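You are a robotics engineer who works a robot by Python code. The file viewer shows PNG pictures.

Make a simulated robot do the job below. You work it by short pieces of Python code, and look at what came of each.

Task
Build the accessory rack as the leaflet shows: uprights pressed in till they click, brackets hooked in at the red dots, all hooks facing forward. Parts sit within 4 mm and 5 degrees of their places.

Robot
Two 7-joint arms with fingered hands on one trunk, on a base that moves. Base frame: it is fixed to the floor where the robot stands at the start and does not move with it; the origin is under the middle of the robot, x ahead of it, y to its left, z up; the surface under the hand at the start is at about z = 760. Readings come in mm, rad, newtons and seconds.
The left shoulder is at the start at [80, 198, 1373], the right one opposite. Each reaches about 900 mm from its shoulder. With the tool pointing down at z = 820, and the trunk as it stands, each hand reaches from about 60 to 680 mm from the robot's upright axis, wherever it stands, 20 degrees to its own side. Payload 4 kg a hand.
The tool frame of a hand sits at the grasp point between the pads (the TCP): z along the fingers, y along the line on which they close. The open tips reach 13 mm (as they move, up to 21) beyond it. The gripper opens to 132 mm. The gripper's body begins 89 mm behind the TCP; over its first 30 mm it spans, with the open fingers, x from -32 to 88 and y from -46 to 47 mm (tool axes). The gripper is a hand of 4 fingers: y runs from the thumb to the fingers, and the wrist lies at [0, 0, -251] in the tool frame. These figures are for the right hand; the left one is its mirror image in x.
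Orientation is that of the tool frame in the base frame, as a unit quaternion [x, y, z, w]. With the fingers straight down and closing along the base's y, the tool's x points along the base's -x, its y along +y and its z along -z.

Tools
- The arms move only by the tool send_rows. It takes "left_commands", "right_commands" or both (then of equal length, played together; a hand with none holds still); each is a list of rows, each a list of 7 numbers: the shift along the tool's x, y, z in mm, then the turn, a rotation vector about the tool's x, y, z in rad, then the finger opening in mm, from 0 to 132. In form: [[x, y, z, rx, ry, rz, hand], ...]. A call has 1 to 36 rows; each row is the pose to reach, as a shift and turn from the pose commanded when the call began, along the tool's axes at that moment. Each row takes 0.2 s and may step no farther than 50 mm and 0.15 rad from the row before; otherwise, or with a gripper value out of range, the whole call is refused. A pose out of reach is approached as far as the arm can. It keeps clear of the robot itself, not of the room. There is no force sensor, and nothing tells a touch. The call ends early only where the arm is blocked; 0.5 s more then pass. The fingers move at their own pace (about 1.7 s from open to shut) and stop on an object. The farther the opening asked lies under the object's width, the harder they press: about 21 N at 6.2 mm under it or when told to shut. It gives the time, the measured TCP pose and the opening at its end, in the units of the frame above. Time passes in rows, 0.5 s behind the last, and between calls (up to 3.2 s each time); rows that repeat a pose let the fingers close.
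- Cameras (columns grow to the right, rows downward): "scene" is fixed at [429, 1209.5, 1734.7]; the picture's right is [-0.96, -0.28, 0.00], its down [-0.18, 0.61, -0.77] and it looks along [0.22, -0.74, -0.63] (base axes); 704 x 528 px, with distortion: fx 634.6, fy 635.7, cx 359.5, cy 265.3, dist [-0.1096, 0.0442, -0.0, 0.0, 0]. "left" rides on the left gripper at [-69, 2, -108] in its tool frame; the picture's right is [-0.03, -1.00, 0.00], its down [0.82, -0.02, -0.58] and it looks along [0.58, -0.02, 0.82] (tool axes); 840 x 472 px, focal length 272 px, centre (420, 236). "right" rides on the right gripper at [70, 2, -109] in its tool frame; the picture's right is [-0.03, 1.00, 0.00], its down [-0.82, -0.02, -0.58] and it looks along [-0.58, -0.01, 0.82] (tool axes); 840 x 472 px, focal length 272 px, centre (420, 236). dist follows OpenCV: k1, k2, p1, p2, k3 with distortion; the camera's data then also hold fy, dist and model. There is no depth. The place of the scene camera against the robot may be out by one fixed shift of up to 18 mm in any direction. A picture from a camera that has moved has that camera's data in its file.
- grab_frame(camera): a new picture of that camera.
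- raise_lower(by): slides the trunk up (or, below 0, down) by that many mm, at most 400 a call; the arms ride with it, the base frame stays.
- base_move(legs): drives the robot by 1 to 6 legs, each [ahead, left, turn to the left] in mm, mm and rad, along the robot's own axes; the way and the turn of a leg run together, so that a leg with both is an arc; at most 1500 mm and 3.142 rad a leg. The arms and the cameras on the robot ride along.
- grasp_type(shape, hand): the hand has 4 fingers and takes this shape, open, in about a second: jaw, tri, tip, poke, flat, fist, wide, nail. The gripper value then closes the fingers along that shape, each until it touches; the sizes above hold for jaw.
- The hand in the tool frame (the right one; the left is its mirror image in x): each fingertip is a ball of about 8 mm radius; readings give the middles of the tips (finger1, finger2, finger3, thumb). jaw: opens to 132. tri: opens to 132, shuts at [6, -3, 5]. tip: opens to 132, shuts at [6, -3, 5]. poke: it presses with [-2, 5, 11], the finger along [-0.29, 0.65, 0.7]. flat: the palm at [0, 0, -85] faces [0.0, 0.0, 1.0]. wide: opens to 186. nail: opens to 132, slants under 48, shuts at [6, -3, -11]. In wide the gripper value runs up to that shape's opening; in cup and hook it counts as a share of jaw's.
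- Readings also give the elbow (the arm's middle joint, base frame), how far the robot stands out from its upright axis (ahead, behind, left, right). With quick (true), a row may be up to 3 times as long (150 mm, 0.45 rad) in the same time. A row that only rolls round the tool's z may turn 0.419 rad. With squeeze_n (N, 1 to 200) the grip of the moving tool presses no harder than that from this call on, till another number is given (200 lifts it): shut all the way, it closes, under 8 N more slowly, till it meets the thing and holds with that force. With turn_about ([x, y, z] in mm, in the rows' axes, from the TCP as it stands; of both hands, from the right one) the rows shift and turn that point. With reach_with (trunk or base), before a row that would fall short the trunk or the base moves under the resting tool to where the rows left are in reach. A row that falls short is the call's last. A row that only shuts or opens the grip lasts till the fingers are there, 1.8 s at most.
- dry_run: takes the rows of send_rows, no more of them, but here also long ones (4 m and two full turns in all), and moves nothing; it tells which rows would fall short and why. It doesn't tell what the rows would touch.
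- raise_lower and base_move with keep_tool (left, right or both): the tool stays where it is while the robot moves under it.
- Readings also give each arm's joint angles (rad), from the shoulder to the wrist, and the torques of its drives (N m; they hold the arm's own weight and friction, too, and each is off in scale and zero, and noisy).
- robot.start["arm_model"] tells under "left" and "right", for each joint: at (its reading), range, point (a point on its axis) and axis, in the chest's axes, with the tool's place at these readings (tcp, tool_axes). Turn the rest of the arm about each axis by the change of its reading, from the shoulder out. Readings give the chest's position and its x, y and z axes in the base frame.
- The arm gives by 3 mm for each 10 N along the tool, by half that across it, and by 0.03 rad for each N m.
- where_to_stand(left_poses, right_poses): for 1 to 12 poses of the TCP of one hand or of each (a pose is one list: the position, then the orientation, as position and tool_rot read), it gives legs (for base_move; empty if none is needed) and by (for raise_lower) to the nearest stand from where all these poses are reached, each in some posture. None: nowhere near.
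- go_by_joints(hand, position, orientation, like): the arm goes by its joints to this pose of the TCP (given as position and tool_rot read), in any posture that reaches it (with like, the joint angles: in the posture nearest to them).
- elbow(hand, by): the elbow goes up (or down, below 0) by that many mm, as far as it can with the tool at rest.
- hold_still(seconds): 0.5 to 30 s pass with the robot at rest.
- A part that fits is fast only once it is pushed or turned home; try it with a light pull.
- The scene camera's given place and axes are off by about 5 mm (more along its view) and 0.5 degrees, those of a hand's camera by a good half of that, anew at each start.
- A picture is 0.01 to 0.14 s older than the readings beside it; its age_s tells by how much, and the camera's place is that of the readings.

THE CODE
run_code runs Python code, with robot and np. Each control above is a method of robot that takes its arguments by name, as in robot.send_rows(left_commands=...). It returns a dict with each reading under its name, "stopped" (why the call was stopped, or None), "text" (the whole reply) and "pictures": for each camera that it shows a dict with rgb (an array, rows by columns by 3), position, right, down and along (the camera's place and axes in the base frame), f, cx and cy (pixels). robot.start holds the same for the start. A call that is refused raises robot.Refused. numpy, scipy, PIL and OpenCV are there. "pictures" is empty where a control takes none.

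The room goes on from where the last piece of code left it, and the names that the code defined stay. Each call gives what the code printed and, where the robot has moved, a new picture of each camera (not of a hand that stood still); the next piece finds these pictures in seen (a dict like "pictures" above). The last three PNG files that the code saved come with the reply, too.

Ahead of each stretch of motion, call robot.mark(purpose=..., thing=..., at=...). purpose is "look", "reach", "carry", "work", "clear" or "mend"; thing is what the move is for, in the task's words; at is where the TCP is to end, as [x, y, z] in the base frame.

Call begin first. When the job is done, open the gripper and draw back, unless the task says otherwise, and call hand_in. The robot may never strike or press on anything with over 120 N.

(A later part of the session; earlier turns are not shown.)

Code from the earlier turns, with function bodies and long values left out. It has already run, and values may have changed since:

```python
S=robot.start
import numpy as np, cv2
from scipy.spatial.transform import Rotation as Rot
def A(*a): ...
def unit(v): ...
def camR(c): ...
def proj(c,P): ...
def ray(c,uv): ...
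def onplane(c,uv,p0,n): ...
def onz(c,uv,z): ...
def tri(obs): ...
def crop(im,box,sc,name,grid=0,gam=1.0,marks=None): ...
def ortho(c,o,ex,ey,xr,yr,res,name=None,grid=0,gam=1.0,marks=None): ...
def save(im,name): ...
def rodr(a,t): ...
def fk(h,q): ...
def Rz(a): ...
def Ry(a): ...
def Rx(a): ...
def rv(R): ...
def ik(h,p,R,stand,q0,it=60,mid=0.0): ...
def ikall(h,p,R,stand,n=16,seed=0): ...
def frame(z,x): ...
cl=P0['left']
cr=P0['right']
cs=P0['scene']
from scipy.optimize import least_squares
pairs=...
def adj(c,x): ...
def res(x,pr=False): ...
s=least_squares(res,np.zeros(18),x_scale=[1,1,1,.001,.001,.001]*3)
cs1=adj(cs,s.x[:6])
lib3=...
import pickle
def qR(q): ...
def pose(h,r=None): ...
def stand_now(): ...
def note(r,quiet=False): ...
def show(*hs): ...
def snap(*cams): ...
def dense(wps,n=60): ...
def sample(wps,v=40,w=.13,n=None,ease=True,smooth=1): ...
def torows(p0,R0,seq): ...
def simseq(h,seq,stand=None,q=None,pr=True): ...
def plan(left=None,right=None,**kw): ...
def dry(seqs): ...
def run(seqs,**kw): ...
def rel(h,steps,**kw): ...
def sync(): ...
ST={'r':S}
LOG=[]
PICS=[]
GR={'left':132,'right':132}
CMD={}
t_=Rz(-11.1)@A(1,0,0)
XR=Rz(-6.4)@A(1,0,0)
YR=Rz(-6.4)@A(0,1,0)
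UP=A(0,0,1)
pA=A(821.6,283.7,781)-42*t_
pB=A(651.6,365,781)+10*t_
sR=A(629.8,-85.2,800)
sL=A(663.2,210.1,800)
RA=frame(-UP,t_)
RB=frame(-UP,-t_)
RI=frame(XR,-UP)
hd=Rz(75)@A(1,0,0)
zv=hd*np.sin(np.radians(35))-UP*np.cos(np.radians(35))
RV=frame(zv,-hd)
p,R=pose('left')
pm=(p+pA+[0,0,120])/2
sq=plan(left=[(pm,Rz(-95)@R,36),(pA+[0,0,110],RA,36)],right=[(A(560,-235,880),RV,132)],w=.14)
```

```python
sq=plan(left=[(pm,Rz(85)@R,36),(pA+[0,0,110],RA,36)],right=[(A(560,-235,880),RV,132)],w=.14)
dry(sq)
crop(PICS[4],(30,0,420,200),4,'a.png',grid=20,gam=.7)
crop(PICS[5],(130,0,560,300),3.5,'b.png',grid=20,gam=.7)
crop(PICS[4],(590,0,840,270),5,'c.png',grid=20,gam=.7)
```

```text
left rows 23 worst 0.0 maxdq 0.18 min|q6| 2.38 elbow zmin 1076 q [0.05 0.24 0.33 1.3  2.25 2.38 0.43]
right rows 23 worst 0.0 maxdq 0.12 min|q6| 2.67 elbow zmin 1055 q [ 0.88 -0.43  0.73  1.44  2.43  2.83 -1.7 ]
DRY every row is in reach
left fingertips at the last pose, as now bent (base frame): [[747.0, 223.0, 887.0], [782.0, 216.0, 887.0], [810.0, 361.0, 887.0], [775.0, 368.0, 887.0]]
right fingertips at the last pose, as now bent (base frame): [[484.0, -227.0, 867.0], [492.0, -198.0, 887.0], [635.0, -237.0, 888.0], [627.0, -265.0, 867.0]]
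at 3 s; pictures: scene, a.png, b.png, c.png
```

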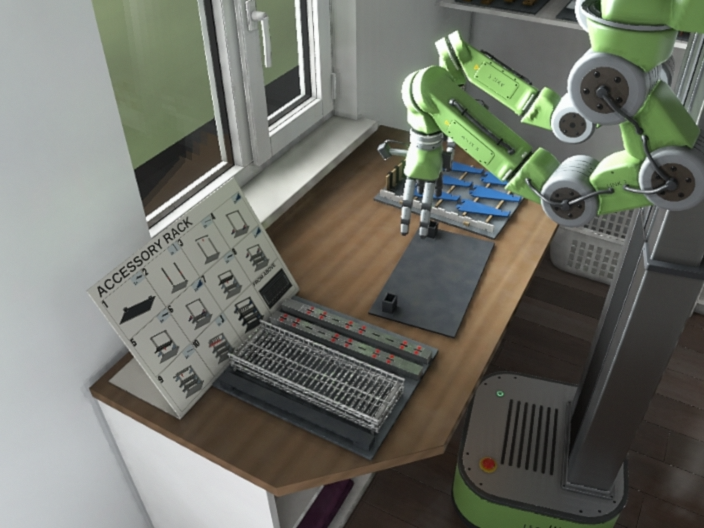

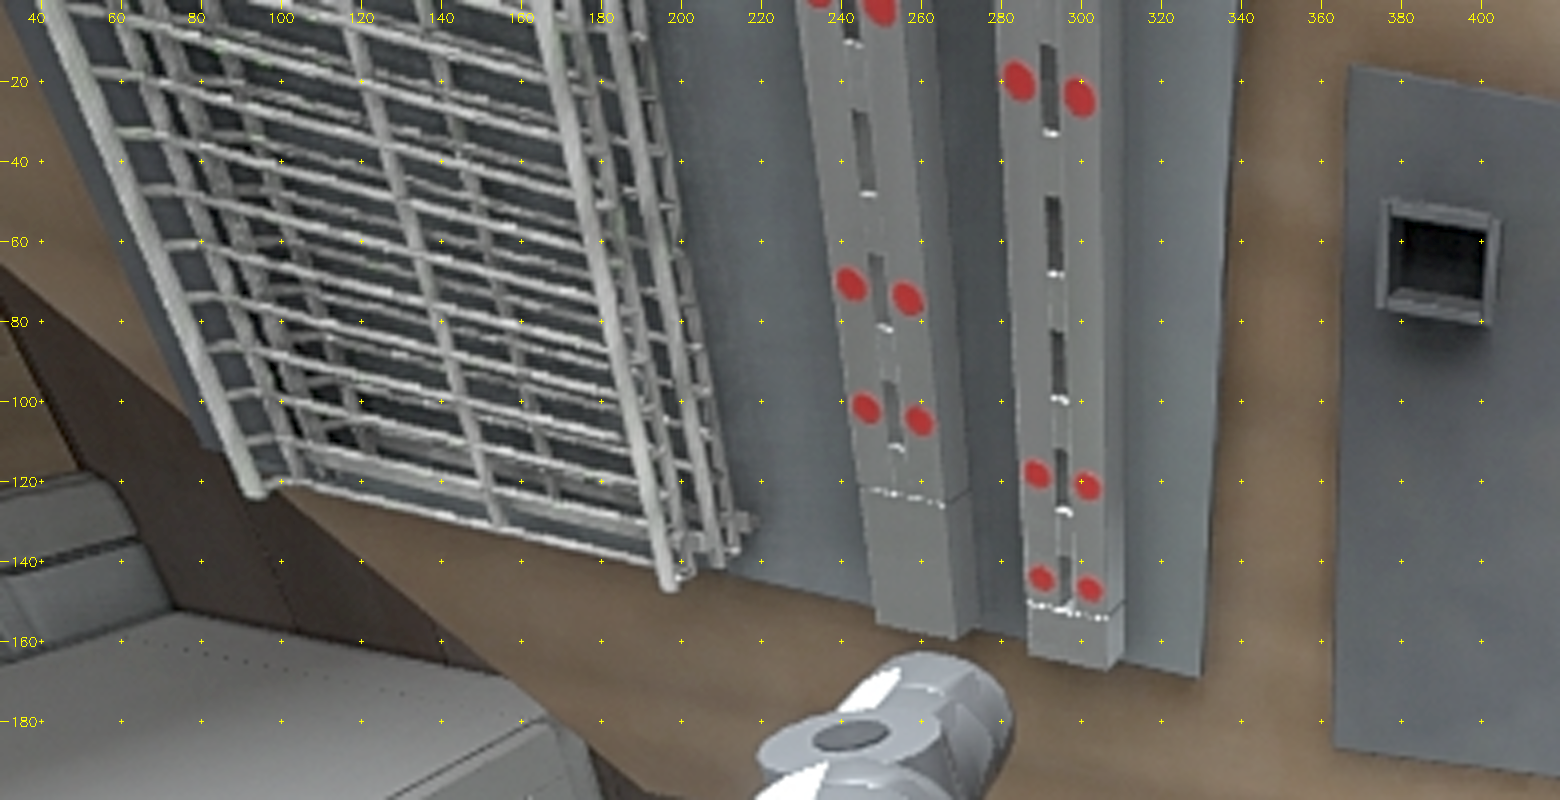

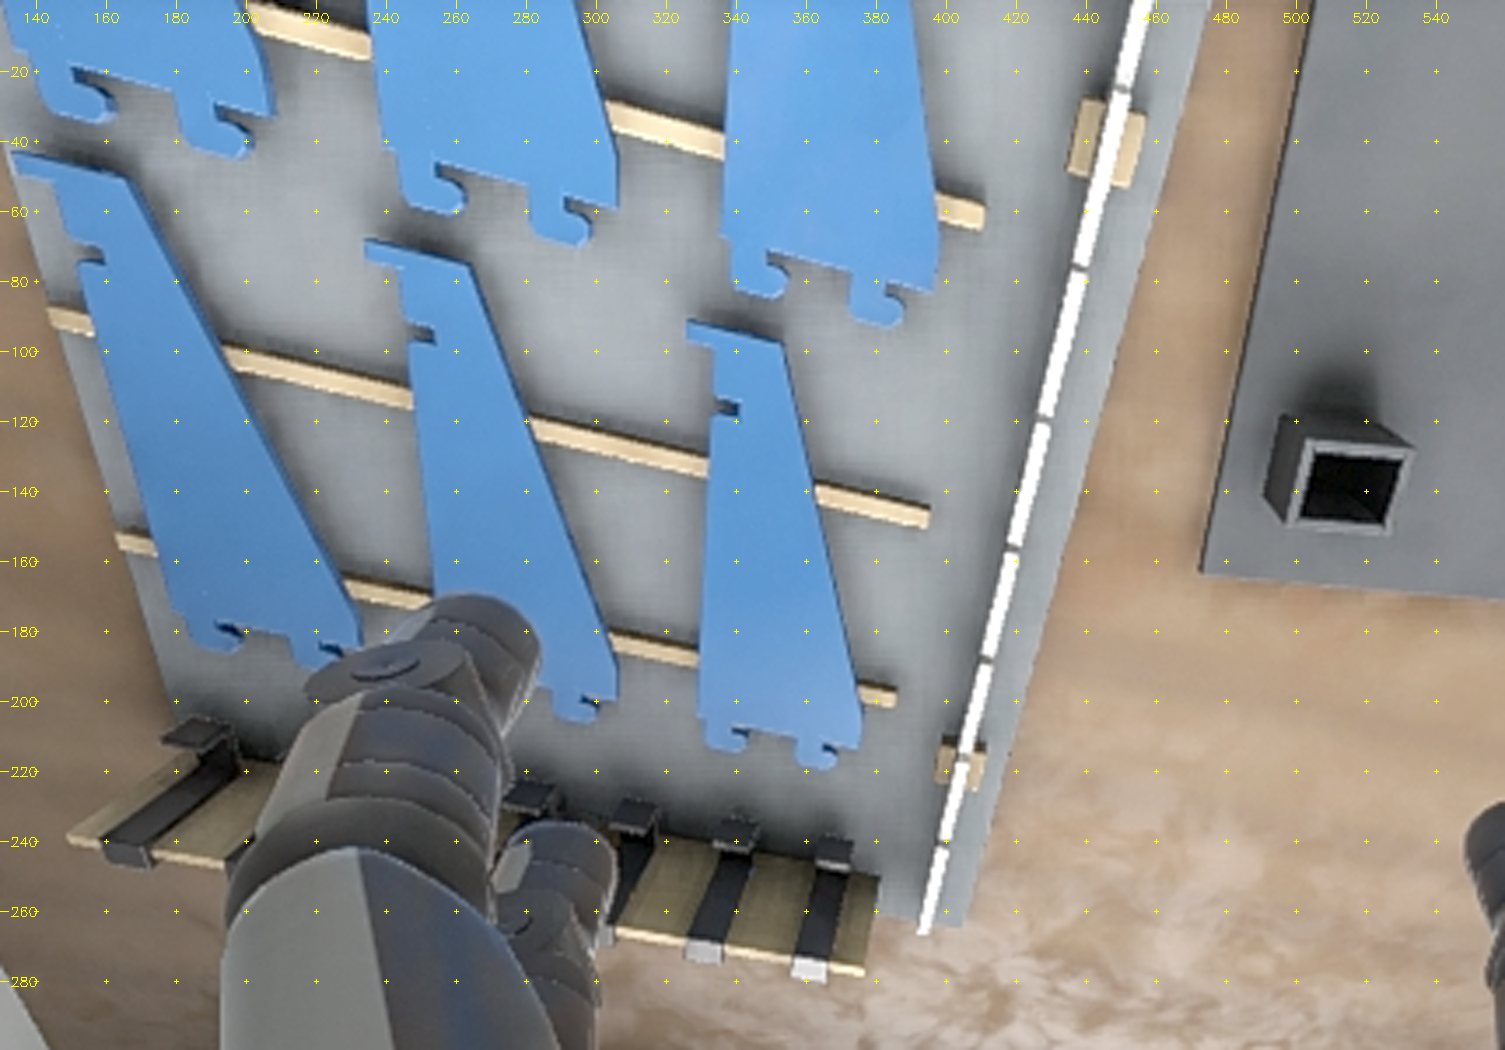

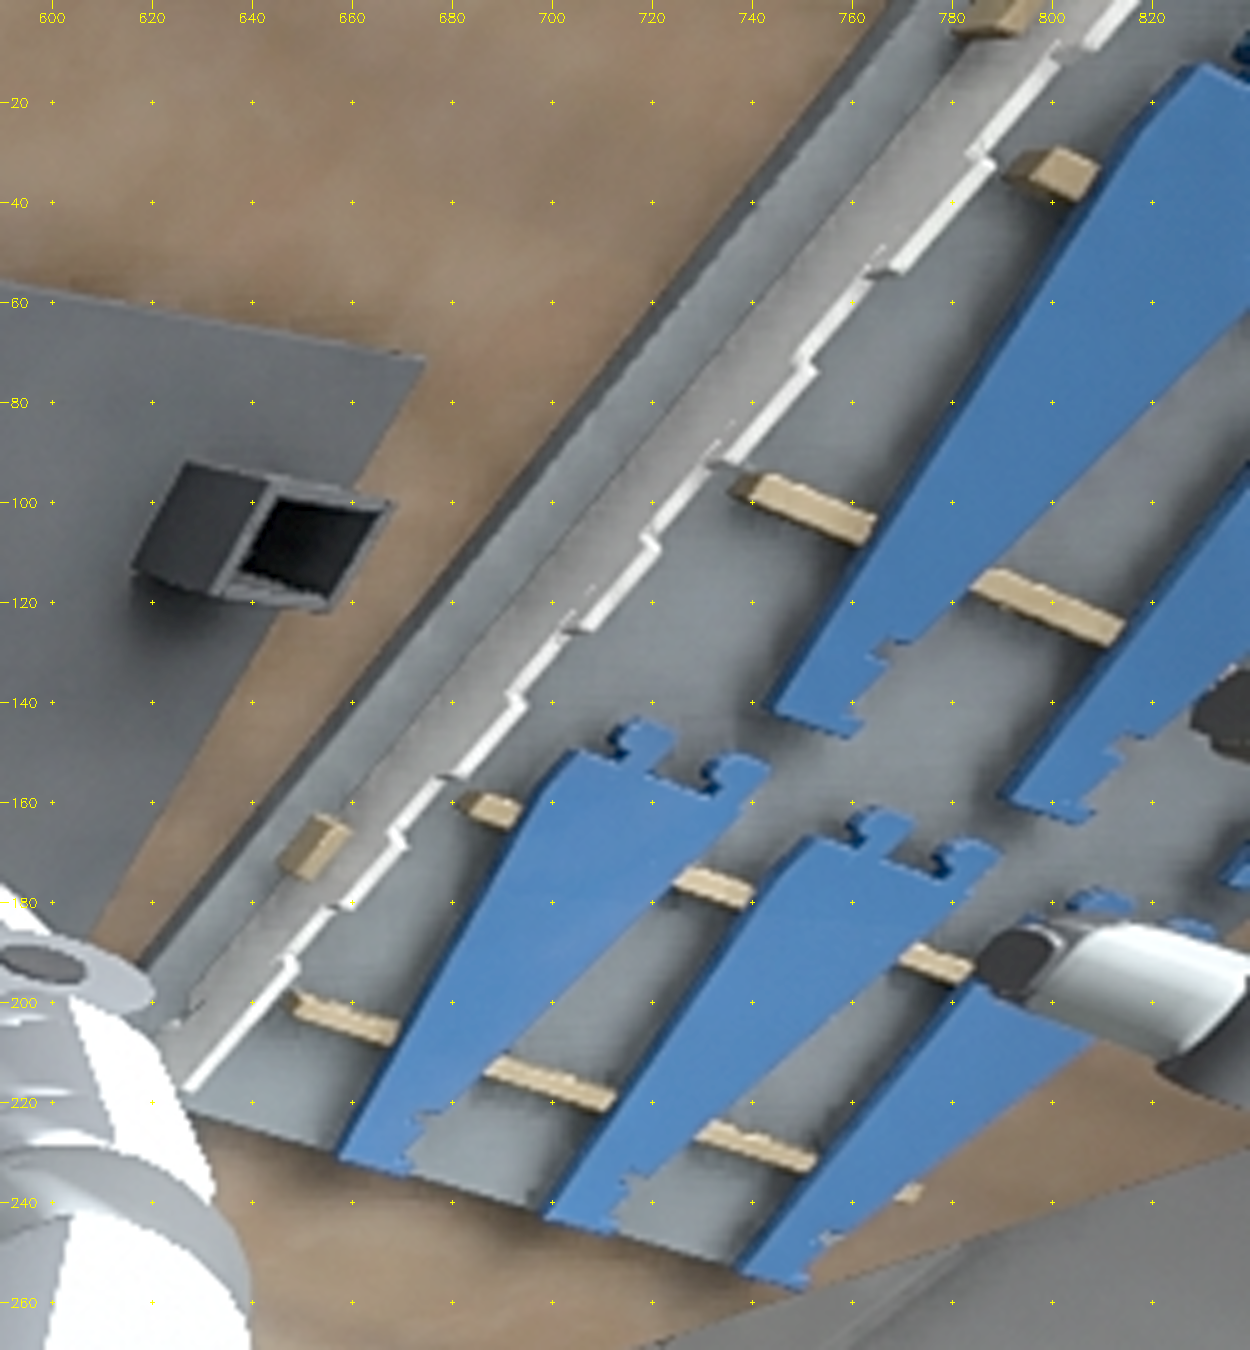

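```python
robot.mark(purpose='reach',thing='first upright',at=pA.round().tolist())
run(sq); show()
snap('scene','left','right')
```

```text
left err [-2.09  0.21  2.1 ] rot deg [-0.14 -0.22  0.08] w 34.5
right err [-1.3  1.   0.6] rot deg [-0.17 -0.17 -0.05] w 131.8
left p [778.3 292.  893.1] x [0.9815, -0.1912, 0.0042] z [0.0038, -0.0024, -1.0] w 34.5 q [0.05 0.12 0.6  1.13 2.29 2.32 0.47] elb [473.4, 276.6, 1099.0]
right p [ 558.7 -234.   880.6] x [-0.211, -0.7927, -0.5719] z [0.1514, 0.5515, -0.8203] w 131.8 q [ 0.89 -0.62  1.1   1.17  2.61  2.6  -1.56] elb [323.7, -134.9, 1099.8]
t 8.9 stand [ 238.5   70.5    0.1 1370.3]
pic 6 scene
pic 7 left
pic 8 right
at 9 s; pictures: scene, right, left
```

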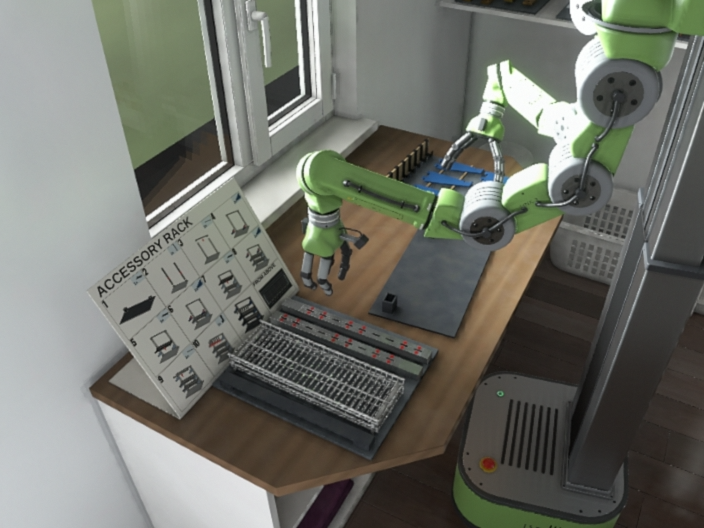

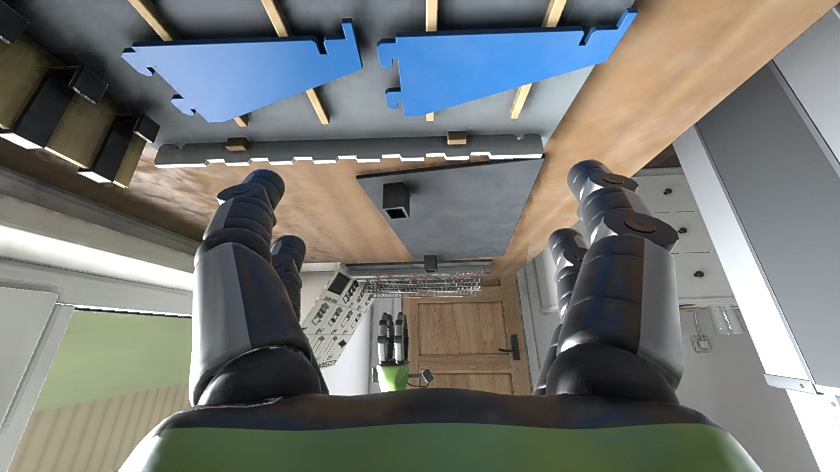

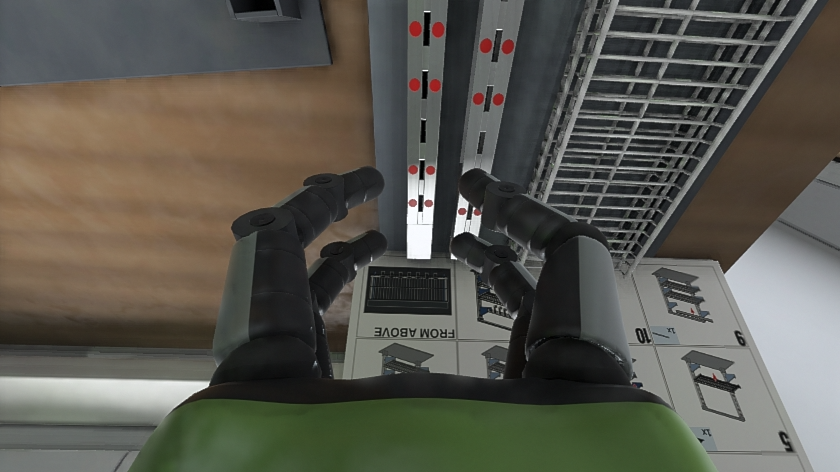

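```python
c=PICS[7]
im=crop(c,(350,250,790,440),3.5,None,gam=.7); save(im[::-1,::-1],'a.png')
crop(PICS[8],(340,160,500,400),6,'b.png',grid=20,gam=.7)
crop(PICS[6],(280,140,380,310),7,'c.png',grid=20,gam=.8)
print(ST['r']['left_fingertips'])
```

```text
[[-18.0, 25.3, 4.6], [18.0, 24.6, 5.5], [19.0, -24.5, 5.4], [-18.5, -26.0, 5.3]]
at 9 s; pictures: a.png, b.png, c.png
```

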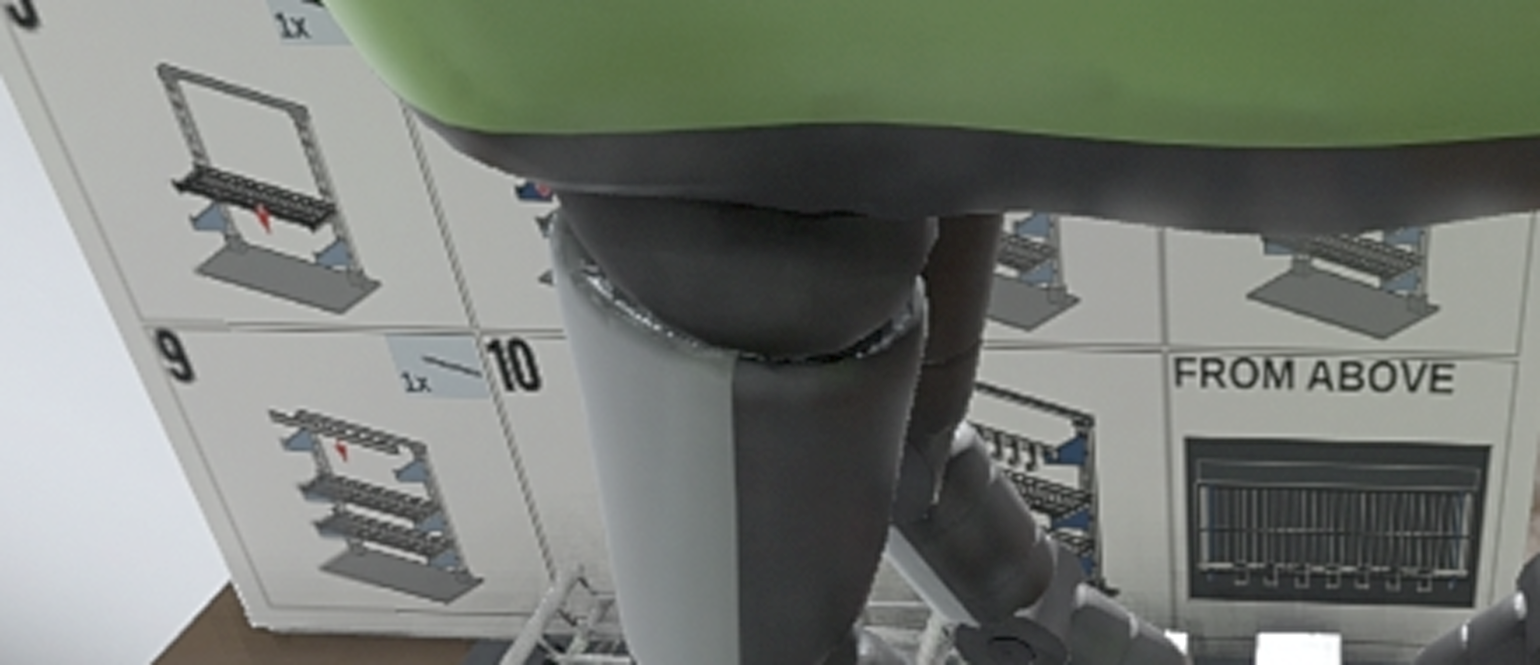

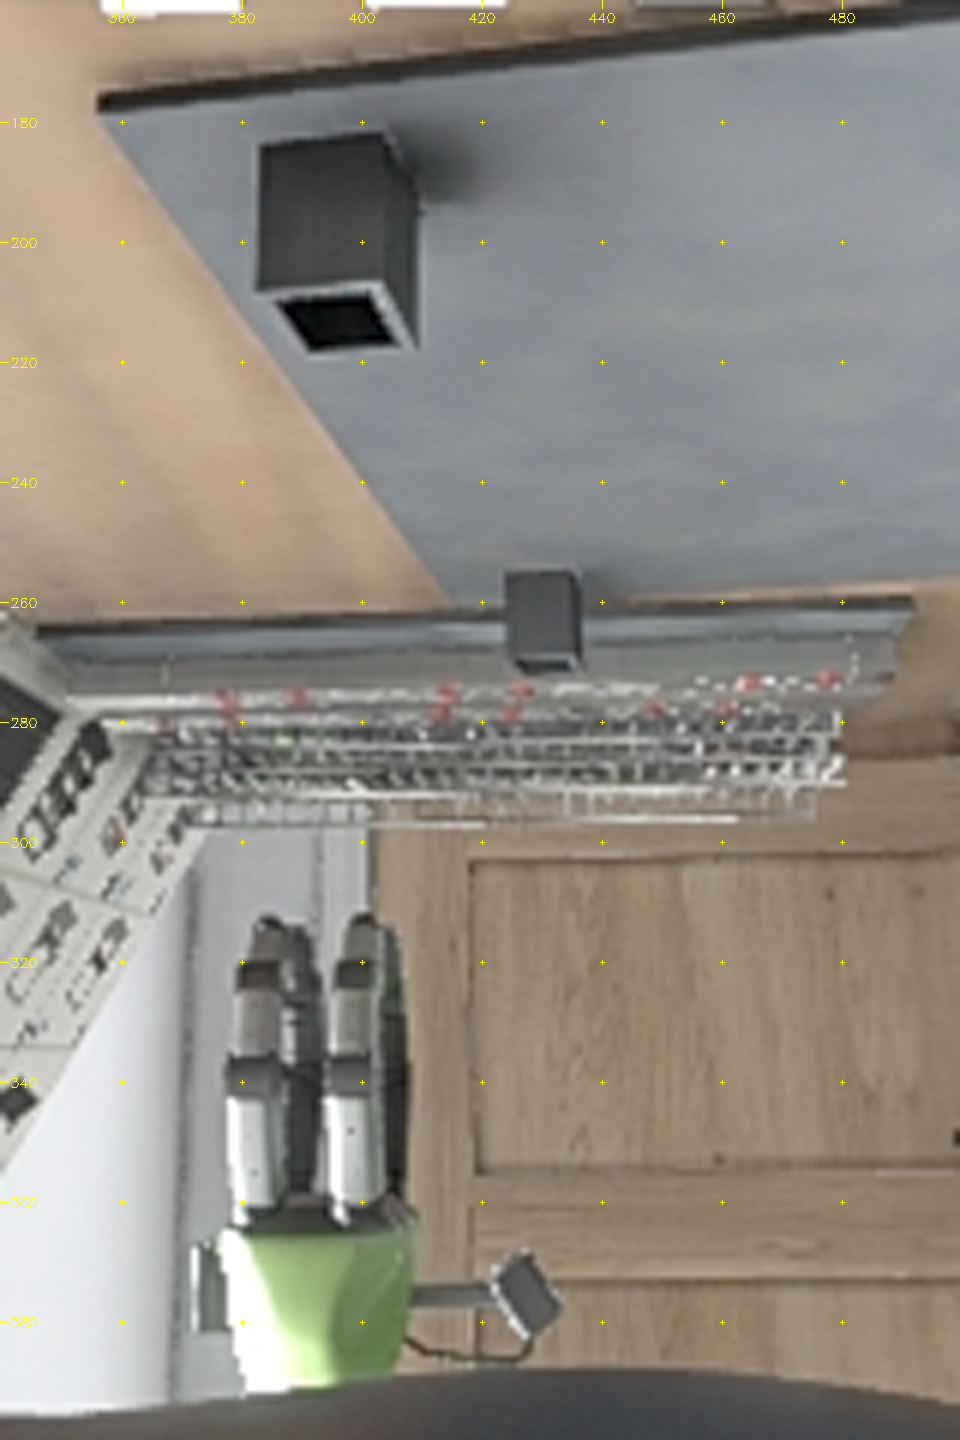

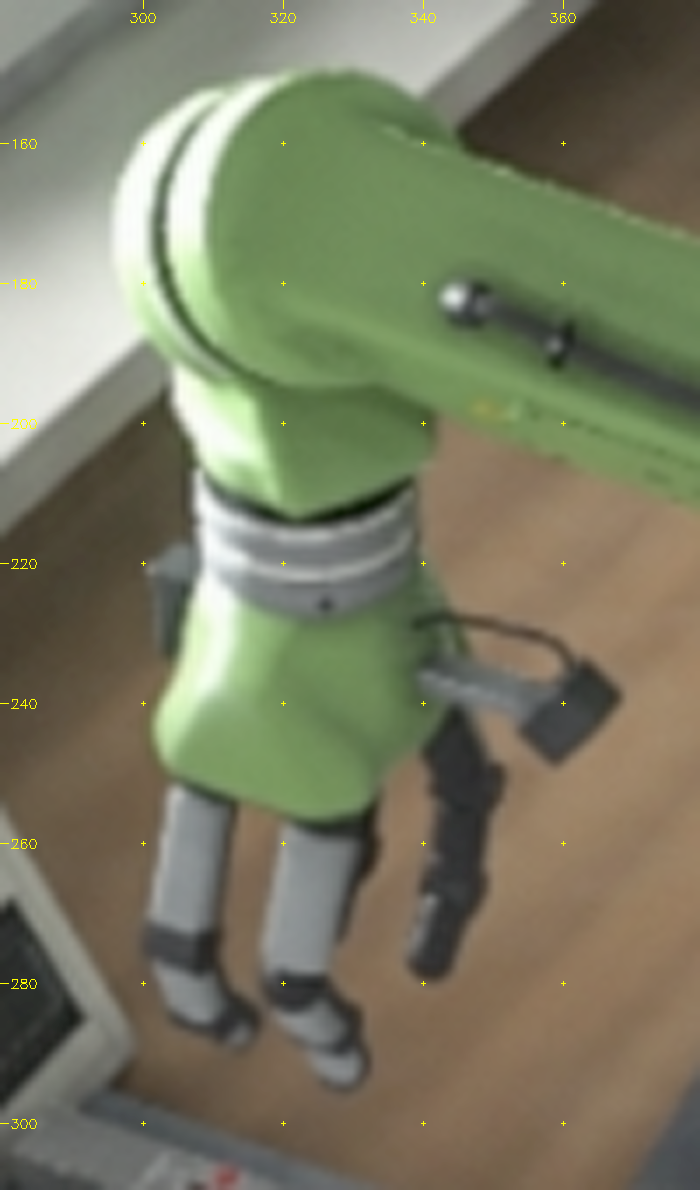

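```python
for c in PICS:
    if c['name']=='scene': continue
    p,R=pose(c['name'],c['read']); print(c['id'],c['name'],R.T@(c['position']-p),np.round((camR(c)@R).ravel(),4).tolist(),c['read'][c['name']+'_tool_rot'])
def toolcam(c):
    p,R=pose(c['name'],c['read']); d=dict(c); d['position']=R.T@(c['position']-p); d['right'],d['down'],d['along']=camR(c)@R; return d
tc=toolcam(PICS[7])
print('joints',onplane(tc,[(259,218),(322,179),(508,188)],[-26,0,0],[1,0,0]),'tips',onplane(tc,[(371,181),(474,182)],[-18,0,0],[1,0,0]),proj(tc,[[-18,25.2,5],[-18,-25.2,5],[18,25.2,5],[18,-25.2,5]]))
def reds(c):
    im=c['rgb'].astype(float); w=(im[...,0]-np.maximum(im[...,1],im[...,2]))
    m=(w>45)&(im[...,0]>1.45*im[...,1])&(np.abs(im[...,1]-im[...,2])<25)
    n,l,st,ce=cv2.connectedComponentsWithStats(m.astype(np.uint8)); out=[]
    for i in range(1,n):
        if st[i,4]<4: continue
        mm=cv2.dilate((l==i).astype(np.uint8),np.ones((3,3)))>0; ww=np.clip(w-15,0,.75*w[l==i].max())*mm
        Y,X=np.nonzero(mm); 
        if X.min()<1 or Y.min()<1 or X.max()>im.shape[1]-2 or Y.max()>im.shape[0]-2: continue
        out.append((np.sum(X*ww[Y,X])/ww.sum(),np.sum(Y*ww[Y,X])/ww.sum(),st[i,4]))
    return np.array(out)
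for i in (4,7):
    d=reds(PICS[i]); print(i); print(np.c_[d,onz(PICS[i],d[:,:2],786.5)])
crop(PICS[7],(330,0,560,270),5,'a.png',grid=20,gam=.7,marks=proj(tc,[[-18,25.2,5],[-18,-25.2,5],[18,25.2,5],[18,-25.2,5]]))
crop(PICS[4],(365,40,415,90),16,'b.png',grid=10,gam=.6)
crop(PICS[5],(485,110,545,160),16,'c.png',grid=10,gam=.6)
```

```text
1 left [ -69.3   -0.4 -108.1] [-0.025, -0.9997, 0.0007, 0.8158, -0.0208, -0.578, 0.5778, -0.0139, 0.816] [0.0, 1.0, 0.0, 0.0]
2 right [  68.2    2.4 -109. ] [-0.026, 0.9997, -0.0013, -0.8167, -0.022, -0.5767, -0.5765, -0.014, 0.817] [0.0, 1.0, 0.0, 0.0]
4 left [ -68.79    1.36 -108.44] [-0.026, -0.9997, -0.002, 0.8159, -0.02, -0.5778, 0.5776, -0.0166, 0.8161] [-0.001, 1.0, 0.0, -0.001]
5 right [  69.22    2.5  -108.86] [-0.0252, 0.9997, -0.0024, -0.8161, -0.0219, -0.5775, -0.5774, -0.0126, 0.8164] [0.0, 1.0, 0.0, -0.001]
7 left [ -68.53    1.69 -109.38] [-0.0235, -0.9997, -0.0016, 0.8164, -0.0182, -0.5772, 0.5771, -0.0148, 0.8166] [0.995, -0.096, 0.002, 0.001]
8 right [  70.11    1.45 -108.98] [-0.022, 0.9998, -0.0029, -0.816, -0.0196, -0.5778, -0.5777, -0.0104, 0.8162] [-0.581, 0.757, 0.181, 0.239]
joints [[-26.    47.52 -41.6 ]
 [-26.    37.56 -13.08]
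 [-26.   -31.84 -17.59]] tips [[-18.    22.22   3.99]
 [-18.   -24.15   5.28]] [[364.69 179.94]
 [476.41 182.31]
 [371.12 243.95]
 [466.66 245.64]]
4
[[284.35  19.68  70.   696.06 312.93 786.5 ]
 [299.48  23.77  68.   693.26 298.7  786.5 ]
 [242.4   70.54  52.   651.37 369.48 786.5 ]
 [256.43  74.06  57.   648.48 355.38 786.5 ]
 [246.1  101.46  45.   620.84 375.86 786.5 ]
 [259.46 104.69  45.   617.85 361.64 786.5 ]
 [288.84 118.03  42.   604.26 331.43 786.5 ]
 [301.43 120.98  44.   601.35 317.28 786.5 ]
 [290.02 144.06  35.   573.59 337.62 786.5 ]
 [301.97 146.7   36.   570.7  323.45 786.5 ]]
7
[[ 414.97   28.71  167.    702.94  301.71  786.5 ]
 [ 437.67   29.52  163.    705.75  315.78  786.5 ]
 [ 485.47   45.54  142.    719.21  345.32  786.5 ]
 [ 507.36   46.57  138.    722.16  359.36  786.5 ]
 [ 414.11   84.52  124.    733.31  295.58  786.5 ]
 [ 434.61   85.25  124.    736.16  309.61  786.5 ]
 [ 477.88   98.42  108.    749.6   339.03  786.5 ]
 [ 497.79   99.13  105.    752.46  353.08  786.5 ]
 [ 412.63  169.38   64.    793.98  283.2   786.5 ]
 [ 429.96  169.89   63.    796.83  297.32  786.5 ]
 [ 412.23  202.6    34.    824.52  277.14  786.5 ]
 [ 428.29  203.01   28.    827.35  291.26  786.5 ]
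 [ 461.75  211.08   28.    840.74  320.18  786.5 ]
 [ 476.69  212.29   23.    844.33  333.59  786.5 ]
 [ 714.21  377.22    6.   1203.18  681.67  786.5 ]]
at 9 s; pictures: a.png, b.png, c.png
```

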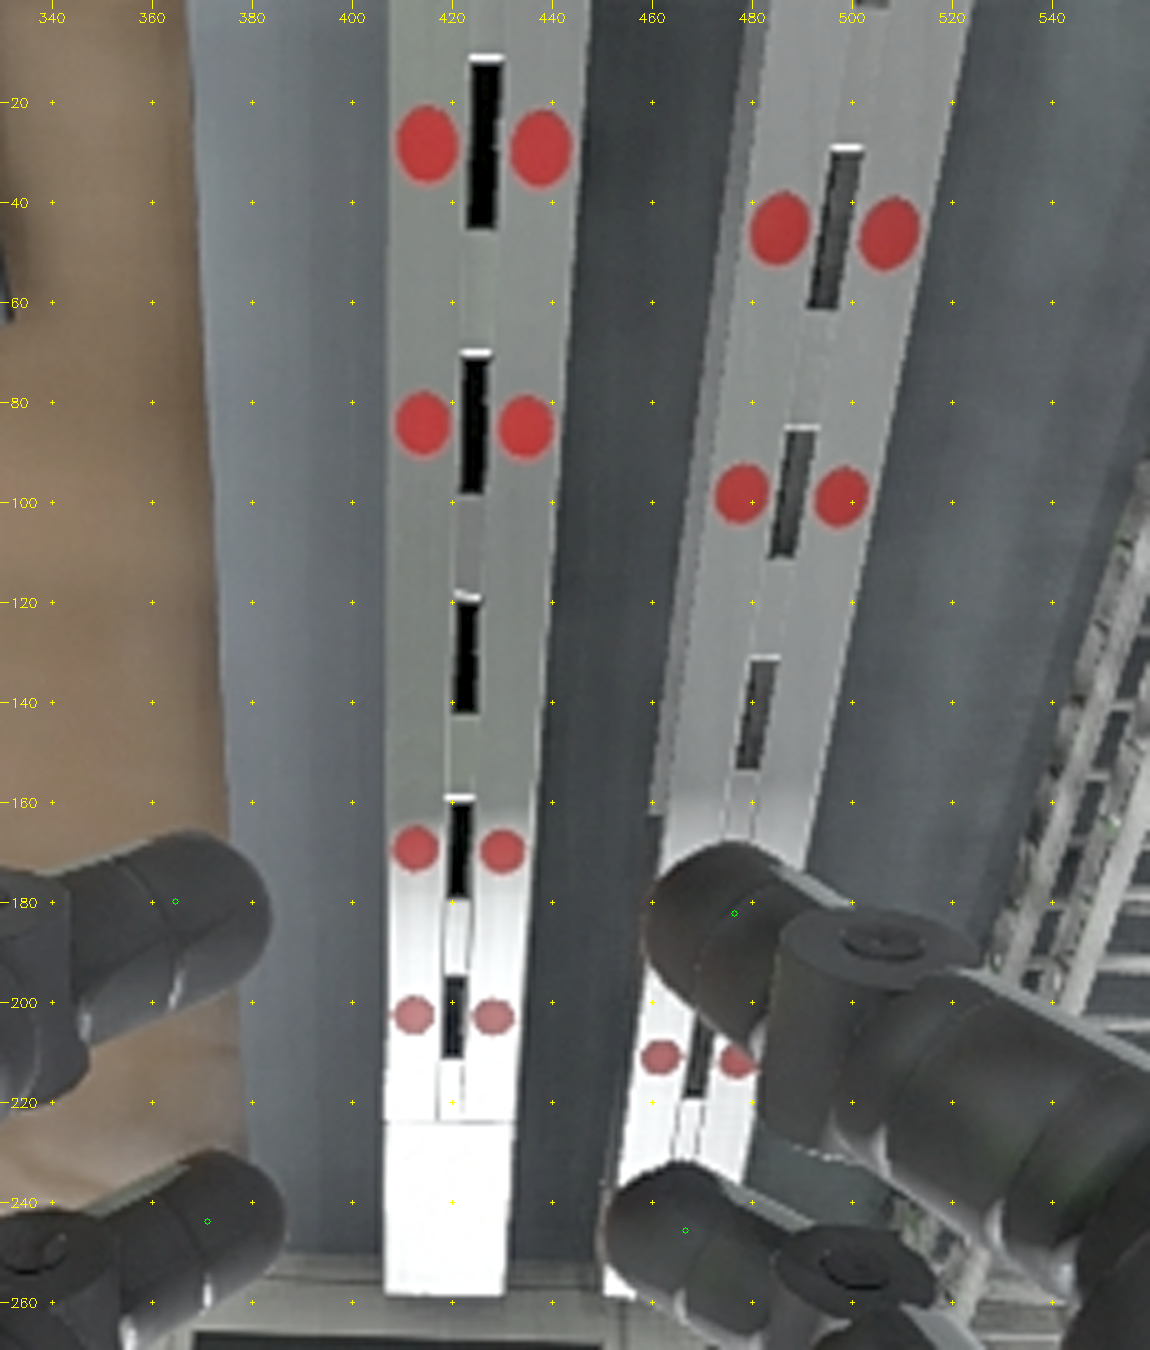

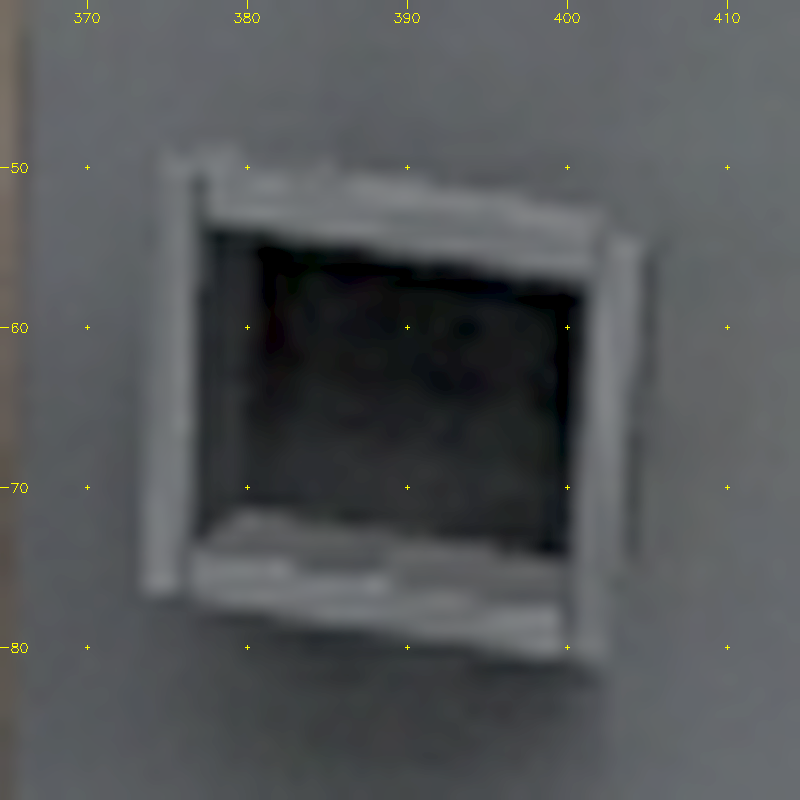

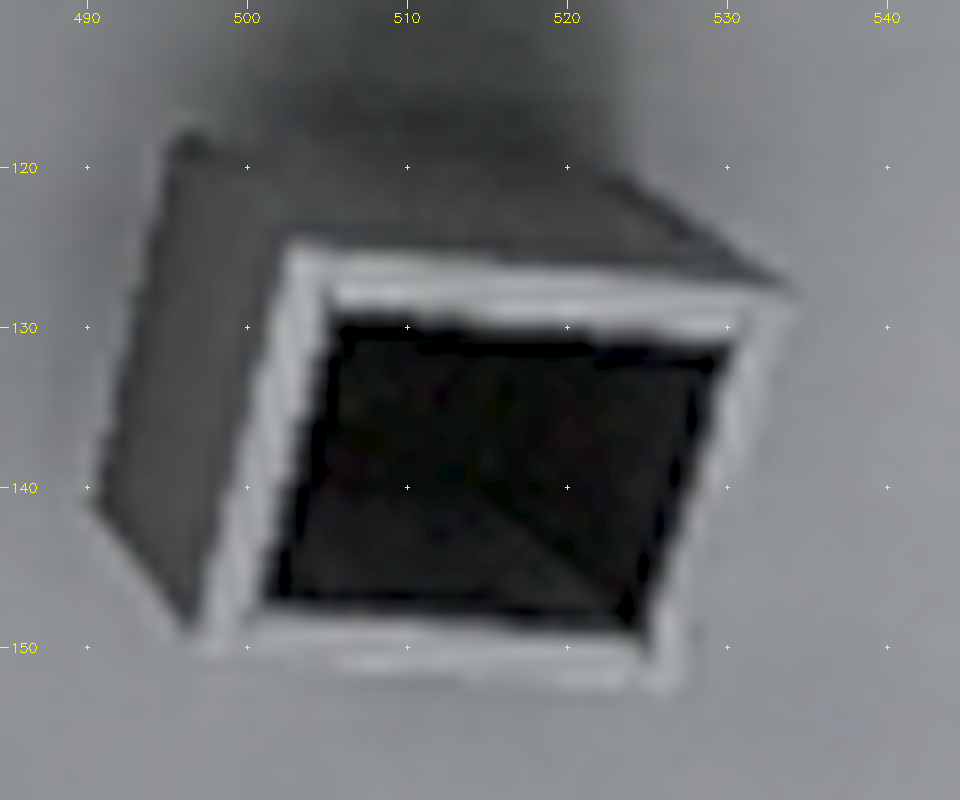

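```python
for c in PICS:
    print(c['id'],c['name'],c['position'],np.round(c['right'],4).tolist(),np.round(c['along'],4).tolist(),c['read'].get(c['name']+'_position'))
c2=robot.grab_frame(camera='left')['pictures']['left']; print(c2['position'],c2['right'].tolist())
lib4=r'''
from scipy.optimize import least_squares
from scipy.ndimage import map_coordinates, gaussian_filter1d
def gray(c,w=(.33,.34,.33)):
    k='_g%s'%(w,)
    if k not in c: c[k]=(c['rgb'].astype(np.float32)@np.array(w,np.float32))
    return c[k]
def edgepts(c,a,b,r=2.5,step=3,sign=0,w=(.33,.34,.33),thr=3,trim=2.0,mask=None):
    """subpixel edge points near the image segment a-b. sign: +1 if brighter to the normal (-dy,dx)"""
    a=np.array(a,float);b=np.array(b,float);L=np.linalg.norm(b-a)
    if L<2*trim+.5: return np.zeros((0,2))
    t=(b-a)/L;n=A(-t[1],t[0]); s=np.linspace(trim,L-trim,max(2,min(40,int((L-2*trim)/step)+1))); o=np.arange(-r-1.5,r+1.51,.25)
    g=gray(c,w); out=[]
    for si in s:
        p=a+t*si
        if not(3<p[0]<g.shape[1]-4 and 3<p[1]<g.shape[0]-4): continue
        if mask is not None and mask[int(p[1]),int(p[0])]: continue
        Q=p+o[:,None,None]*n+A(-1,0,1)[None,:,None]*t
        v=map_coordinates(g,[Q[...,1],Q[...,0]],order=1).mean(1); d=gaussian_filter1d(v,2.4,order=1,mode='nearest')*4
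        d=np.abs(d) if sign==0 else d*sign
        i=6+np.argmax(d[6:-6])
        if d[i]<thr or d[i]<d[i-1] or d[i]<d[i+1]: continue
        f=.5*(d[i-1]-d[i+1])/(d[i-1]-2*d[i]+d[i+1]-1e-9); out.append(p+n*(o[i]+f*.25))
    return np.array(out).reshape(-1,2)
def adjc(c,x):
    """x: shift in camera axes (mm), turn in camera axes (mrad)"""
    d={k:c[k] for k in c}; R=camR(c)
    d['position']=np.array(c['position'],float)+R.T@x[:3]; d['right'],d['down'],d['along']=Rot.from_rotvec(np.array(x[3:6])/1000).as_matrix()@R
    return d
def linedist(c,P0,P1,uv):
    """pixel distance of uv from the picture of the 3D line"""
    o=np.array(c['position']); n=np.cross(P0-o,P1-o); R=camR(c); nc=R@n; d=ray(c,uv)@R.T
    return (d@nc)/d[:,2]/np.hypot(nc[0],nc[1])*c['f']
def solve(par,sig,fun,loss='soft_l1',pr=True,nfev=30):
    keys=[k for k in par if k in sig]; sz=[np.size(par[k]) for k in keys]
    x0=np.concatenate([np.ravel(par[k]) for k in keys]).astype(float); sg=np.concatenate([np.ones(n)*sig[k] for k,n in zip(keys,sz)])
    pri=np.concatenate([np.ravel(par.get('_0'+k,par[k])) for k in keys]).astype(float)
    def un(x):
        p=dict(par);i=0
        for k,n in zip(keys,sz): p[k]=x[i:i+n] if np.ndim(par[k]) else x[i]; i+=n
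        return p
    def f(x):
        r=fun(un(x))
        if loss: r=np.sign(r)*np.sqrt(2*np.log1p(r*r/2))
        return np.r_[r,(x-pri)/sg]
    s=least_squares(f,x0,max_nfev=nfev,diff_step=None,x_scale=np.minimum(sg,1)); p=un(s.x)
    sd=un(np.sqrt(np.diag(np.linalg.inv(s.jac.T@s.jac))))
    for k in keys: p['_0'+k]=par.get('_0'+k,par[k])
    if pr:
        for k in keys:
            if not k.startswith('n'): print('  ',k,np.round(p[k],2),'+-',np.round(sd[k],2))
        r=fun(p); print('   n',len(r),'median|r|',np.round(np.median(np.abs(r)),2),'>3:',int((np.abs(r)>3).sum()))
    return p
'''
open('lib4.py','w').write(lib4); exec(lib4)
for i in (0,2,5,8):
    d=reds(PICS[i]); print(i); print(np.c_[d,onz(PICS[i],d[:,:2],786.5)][:30])
```

```text
0 scene [ 429.  1209.5 1734.7] [-0.9588, -0.2841, 0.0] [0.2199, -0.7421, -0.6332] None
1 left [ 443.7  106.1 1130.6] [0.025, -0.9997, -0.0007] [-0.5778, -0.0139, -0.816] [374.4, 106.5, 1022.5]
2 right [ 316.5 -248.  1073.1] [0.026, 0.9997, 0.0013] [0.5765, -0.014, -0.817] [384.7, -250.4, 964.1]
3 scene [ 429.  1209.5 1734.7] [-0.9588, -0.2841, 0.0] [0.2199, -0.7421, -0.6332] None
4 left [ 681.2  178.9 1130. ] [0.028, -0.9996, 0.0019] [-0.5792, -0.0178, -0.815] [612.2, 177.4, 1021.7]
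5 right [ 554.1 -176.1 1071.7] [0.0252, 0.9997, 0.0024] [0.5757, -0.0126, -0.8176] [623.1, -178.6, 962.7]
6 scene [ 429.  1209.5 1734.7] [-0.9588, -0.2841, 0.0] [0.2199, -0.7421, -0.6332] None
7 left [ 710.3  303.7 1002.2] [0.1681, 0.9858, -0.0001] [0.5723, -0.0977, -0.8141] [778.3, 292.0, 893.1]
8 right [ 526.  -349.3  929.9] [-0.9613, 0.2755, 0.0112] [0.2555, 0.9053, -0.3391] [558.7, -234.0, 880.6]
[ 710.3  303.7 1002.2] [0.1681, 0.9858, -0.0001]
0
[[324.17 312.74   5.   785.62 275.15 786.5 ]
 [321.05 316.66   7.   788.09 288.6  786.5 ]
 [350.04 322.29   7.   723.26 287.29 786.5 ]
 [346.95 326.28   5.   725.98 300.63 786.5 ]
 [363.33 327.2    8.   692.01 293.41 786.5 ]
 [360.29 331.23   8.   694.8  306.66 786.5 ]
 [336.15 335.09   8.   739.82 331.79 786.5 ]
 [332.84 339.47   6.   742.44 345.77 786.5 ]
 [349.58 340.14   9.   708.68 337.72 786.5 ]
 [403.07 344.63  25.   599.71 318.8  786.5 ]
 [346.24 344.65   7.   711.49 351.9  786.5 ]
 [418.74 347.59  11.   567.02 317.88 786.5 ]
 [377.07 350.83   9.   646.32 350.53 786.5 ]
 [415.88 351.9   11.   570.02 331.2  786.5 ]
 [373.89 355.36   8.   649.19 364.33 786.5 ]
 [391.26 356.1   10.   615.11 356.37 786.5 ]
 [388.11 360.92   9.   617.94 370.73 786.5 ]
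 [577.93 460.9   82.   240.57 505.39 786.5 ]]
2
[[820.96 275.33  19.   603.67 322.96 786.5 ]
 [829.5  276.6   18.   606.57 337.42 786.5 ]
 [821.51 297.84  15.   652.09 362.91 786.5 ]
 [829.3  298.95  14.   654.99 377.09 786.5 ]
 [762.79 317.84  13.   698.46 305.88 786.5 ]
 [770.51 318.78  13.   701.28 320.33 786.5 ]
 [783.19 323.77  11.   715.16 351.01 786.5 ]
 [790.69 324.69  12.   718.03 365.48 786.5 ]
 [746.27 329.78   7.   730.06 299.88 786.5 ]
 [753.87 330.65   8.   732.89 314.56 786.5 ]
 [766.24 335.21   6.   746.65 345.   786.5 ]
 [773.53 336.1    8.   749.62 359.61 786.5 ]
 [724.32 351.79   5.   796.08 303.17 786.5 ]]
5
[[ 814.92  209.79   39.    729.07  296.82  786.5 ]
 [ 825.32  211.53   36.    731.87  311.43  786.5 ]
 [ 768.14  250.82   23.    791.74  285.19  786.5 ]
 [ 777.6   252.34   24.    794.75  299.84  786.5 ]
 [ 748.16  268.55   17.    823.34  279.68  786.5 ]
 [ 757.27  269.82   16.    826.14  294.21  786.5 ]
 [ 771.74  276.51   15.    839.87  324.05  786.5 ]
 [ 780.67  277.76   14.    842.75  338.8   786.5 ]
 [ 752.77  291.88   11.    871.38  318.24  786.5 ]
 [ 761.28  293.1    11.    874.43  332.96  786.5 ]
 [ 817.55  342.53    4.   1006.28  522.38  786.5 ]]
8
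Traceback (most recent call last):
  File "code13", line 61, in <module>
    d=reds(PICS[i]); print(i); print(np.c_[d,onz(PICS[i],d[:,:2],786.5)][:30])
                                                         ~^^^^^^
IndexError: too many indices for array: array is 1-dimensional, but 2 were indexed
at 9 s; pictures: none, as the robot has not moved
```

```python
MOUNT={}
for h in('left','right'):
    L=[toolcam(c) for c in PICS if c['name']==h]
    MOUNT[h]=dict(position=np.mean([l['position'] for l in L],0),f=271.8,cx=420.,cy=236.)
    MOUNT[h]['right'],MOUNT[h]['down'],MOUNT[h]['along']=camR({k:np.mean([l[k] for l in L],0) for k in('right','down','along')})
    print(h,MOUNT[h])
for x in(-26,-28):
    print(onplane(MOUNT['left'],[(216,232),(241,184.5),(598,194)],[x,0,0],[1,0,0]),onplane(MOUNT['left'],[(259,218),(322,179),(506,188)],[x,0,0],[1,0,0]))
print(onplane(MOUNT['right'],[(640,225),(613,181),(240,190)],[27,0,0],[1,0,0]))
crop(PICS[4],(170,150,330,400),5,'a.png',grid=20)
crop(PICS[7],(190,150,400,400),5,'b.png',grid=20,gam=.6)
```

```text
left {'position': array([ -68.87,    0.88, -108.64]), 'f': 271.8, 'cx': 420.0, 'cy': 236.0, 'right': array([-0.02, -1.  , -0.  ]), 'down': array([ 0.82, -0.02, -0.58]), 'along': array([ 0.58, -0.02,  0.82])}
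right {'position': array([  69.18,    2.12, -108.95]), 'f': 271.8, 'cx': 420.0, 'cy': 236.0, 'right': array([-0.02,  1.  , -0.  ]), 'down': array([-0.82, -0.02, -0.58]), 'along': array([-0.58, -0.01,  0.82])}
[[-26.    54.87 -48.06]
 [-26.    64.03 -18.22]
 [-26.   -64.8  -19.5 ]] [[-26.    46.96 -40.52]
 [-26.    36.96 -11.84]
 [-26.   -32.15 -16.16]]
[[-28.    52.35 -50.88]
 [-28.    61.09 -22.44]
 [-28.   -61.74 -23.65]] [[-28.    44.81 -43.7 ]
 [-28.    35.27 -16.36]
 [-28.   -30.61 -20.48]]
[[ 27.    61.78 -46.26]
 [ 27.    71.06 -17.42]
 [ 27.   -64.78 -17.63]]
at 9 s; pictures: a.png, b.png
```

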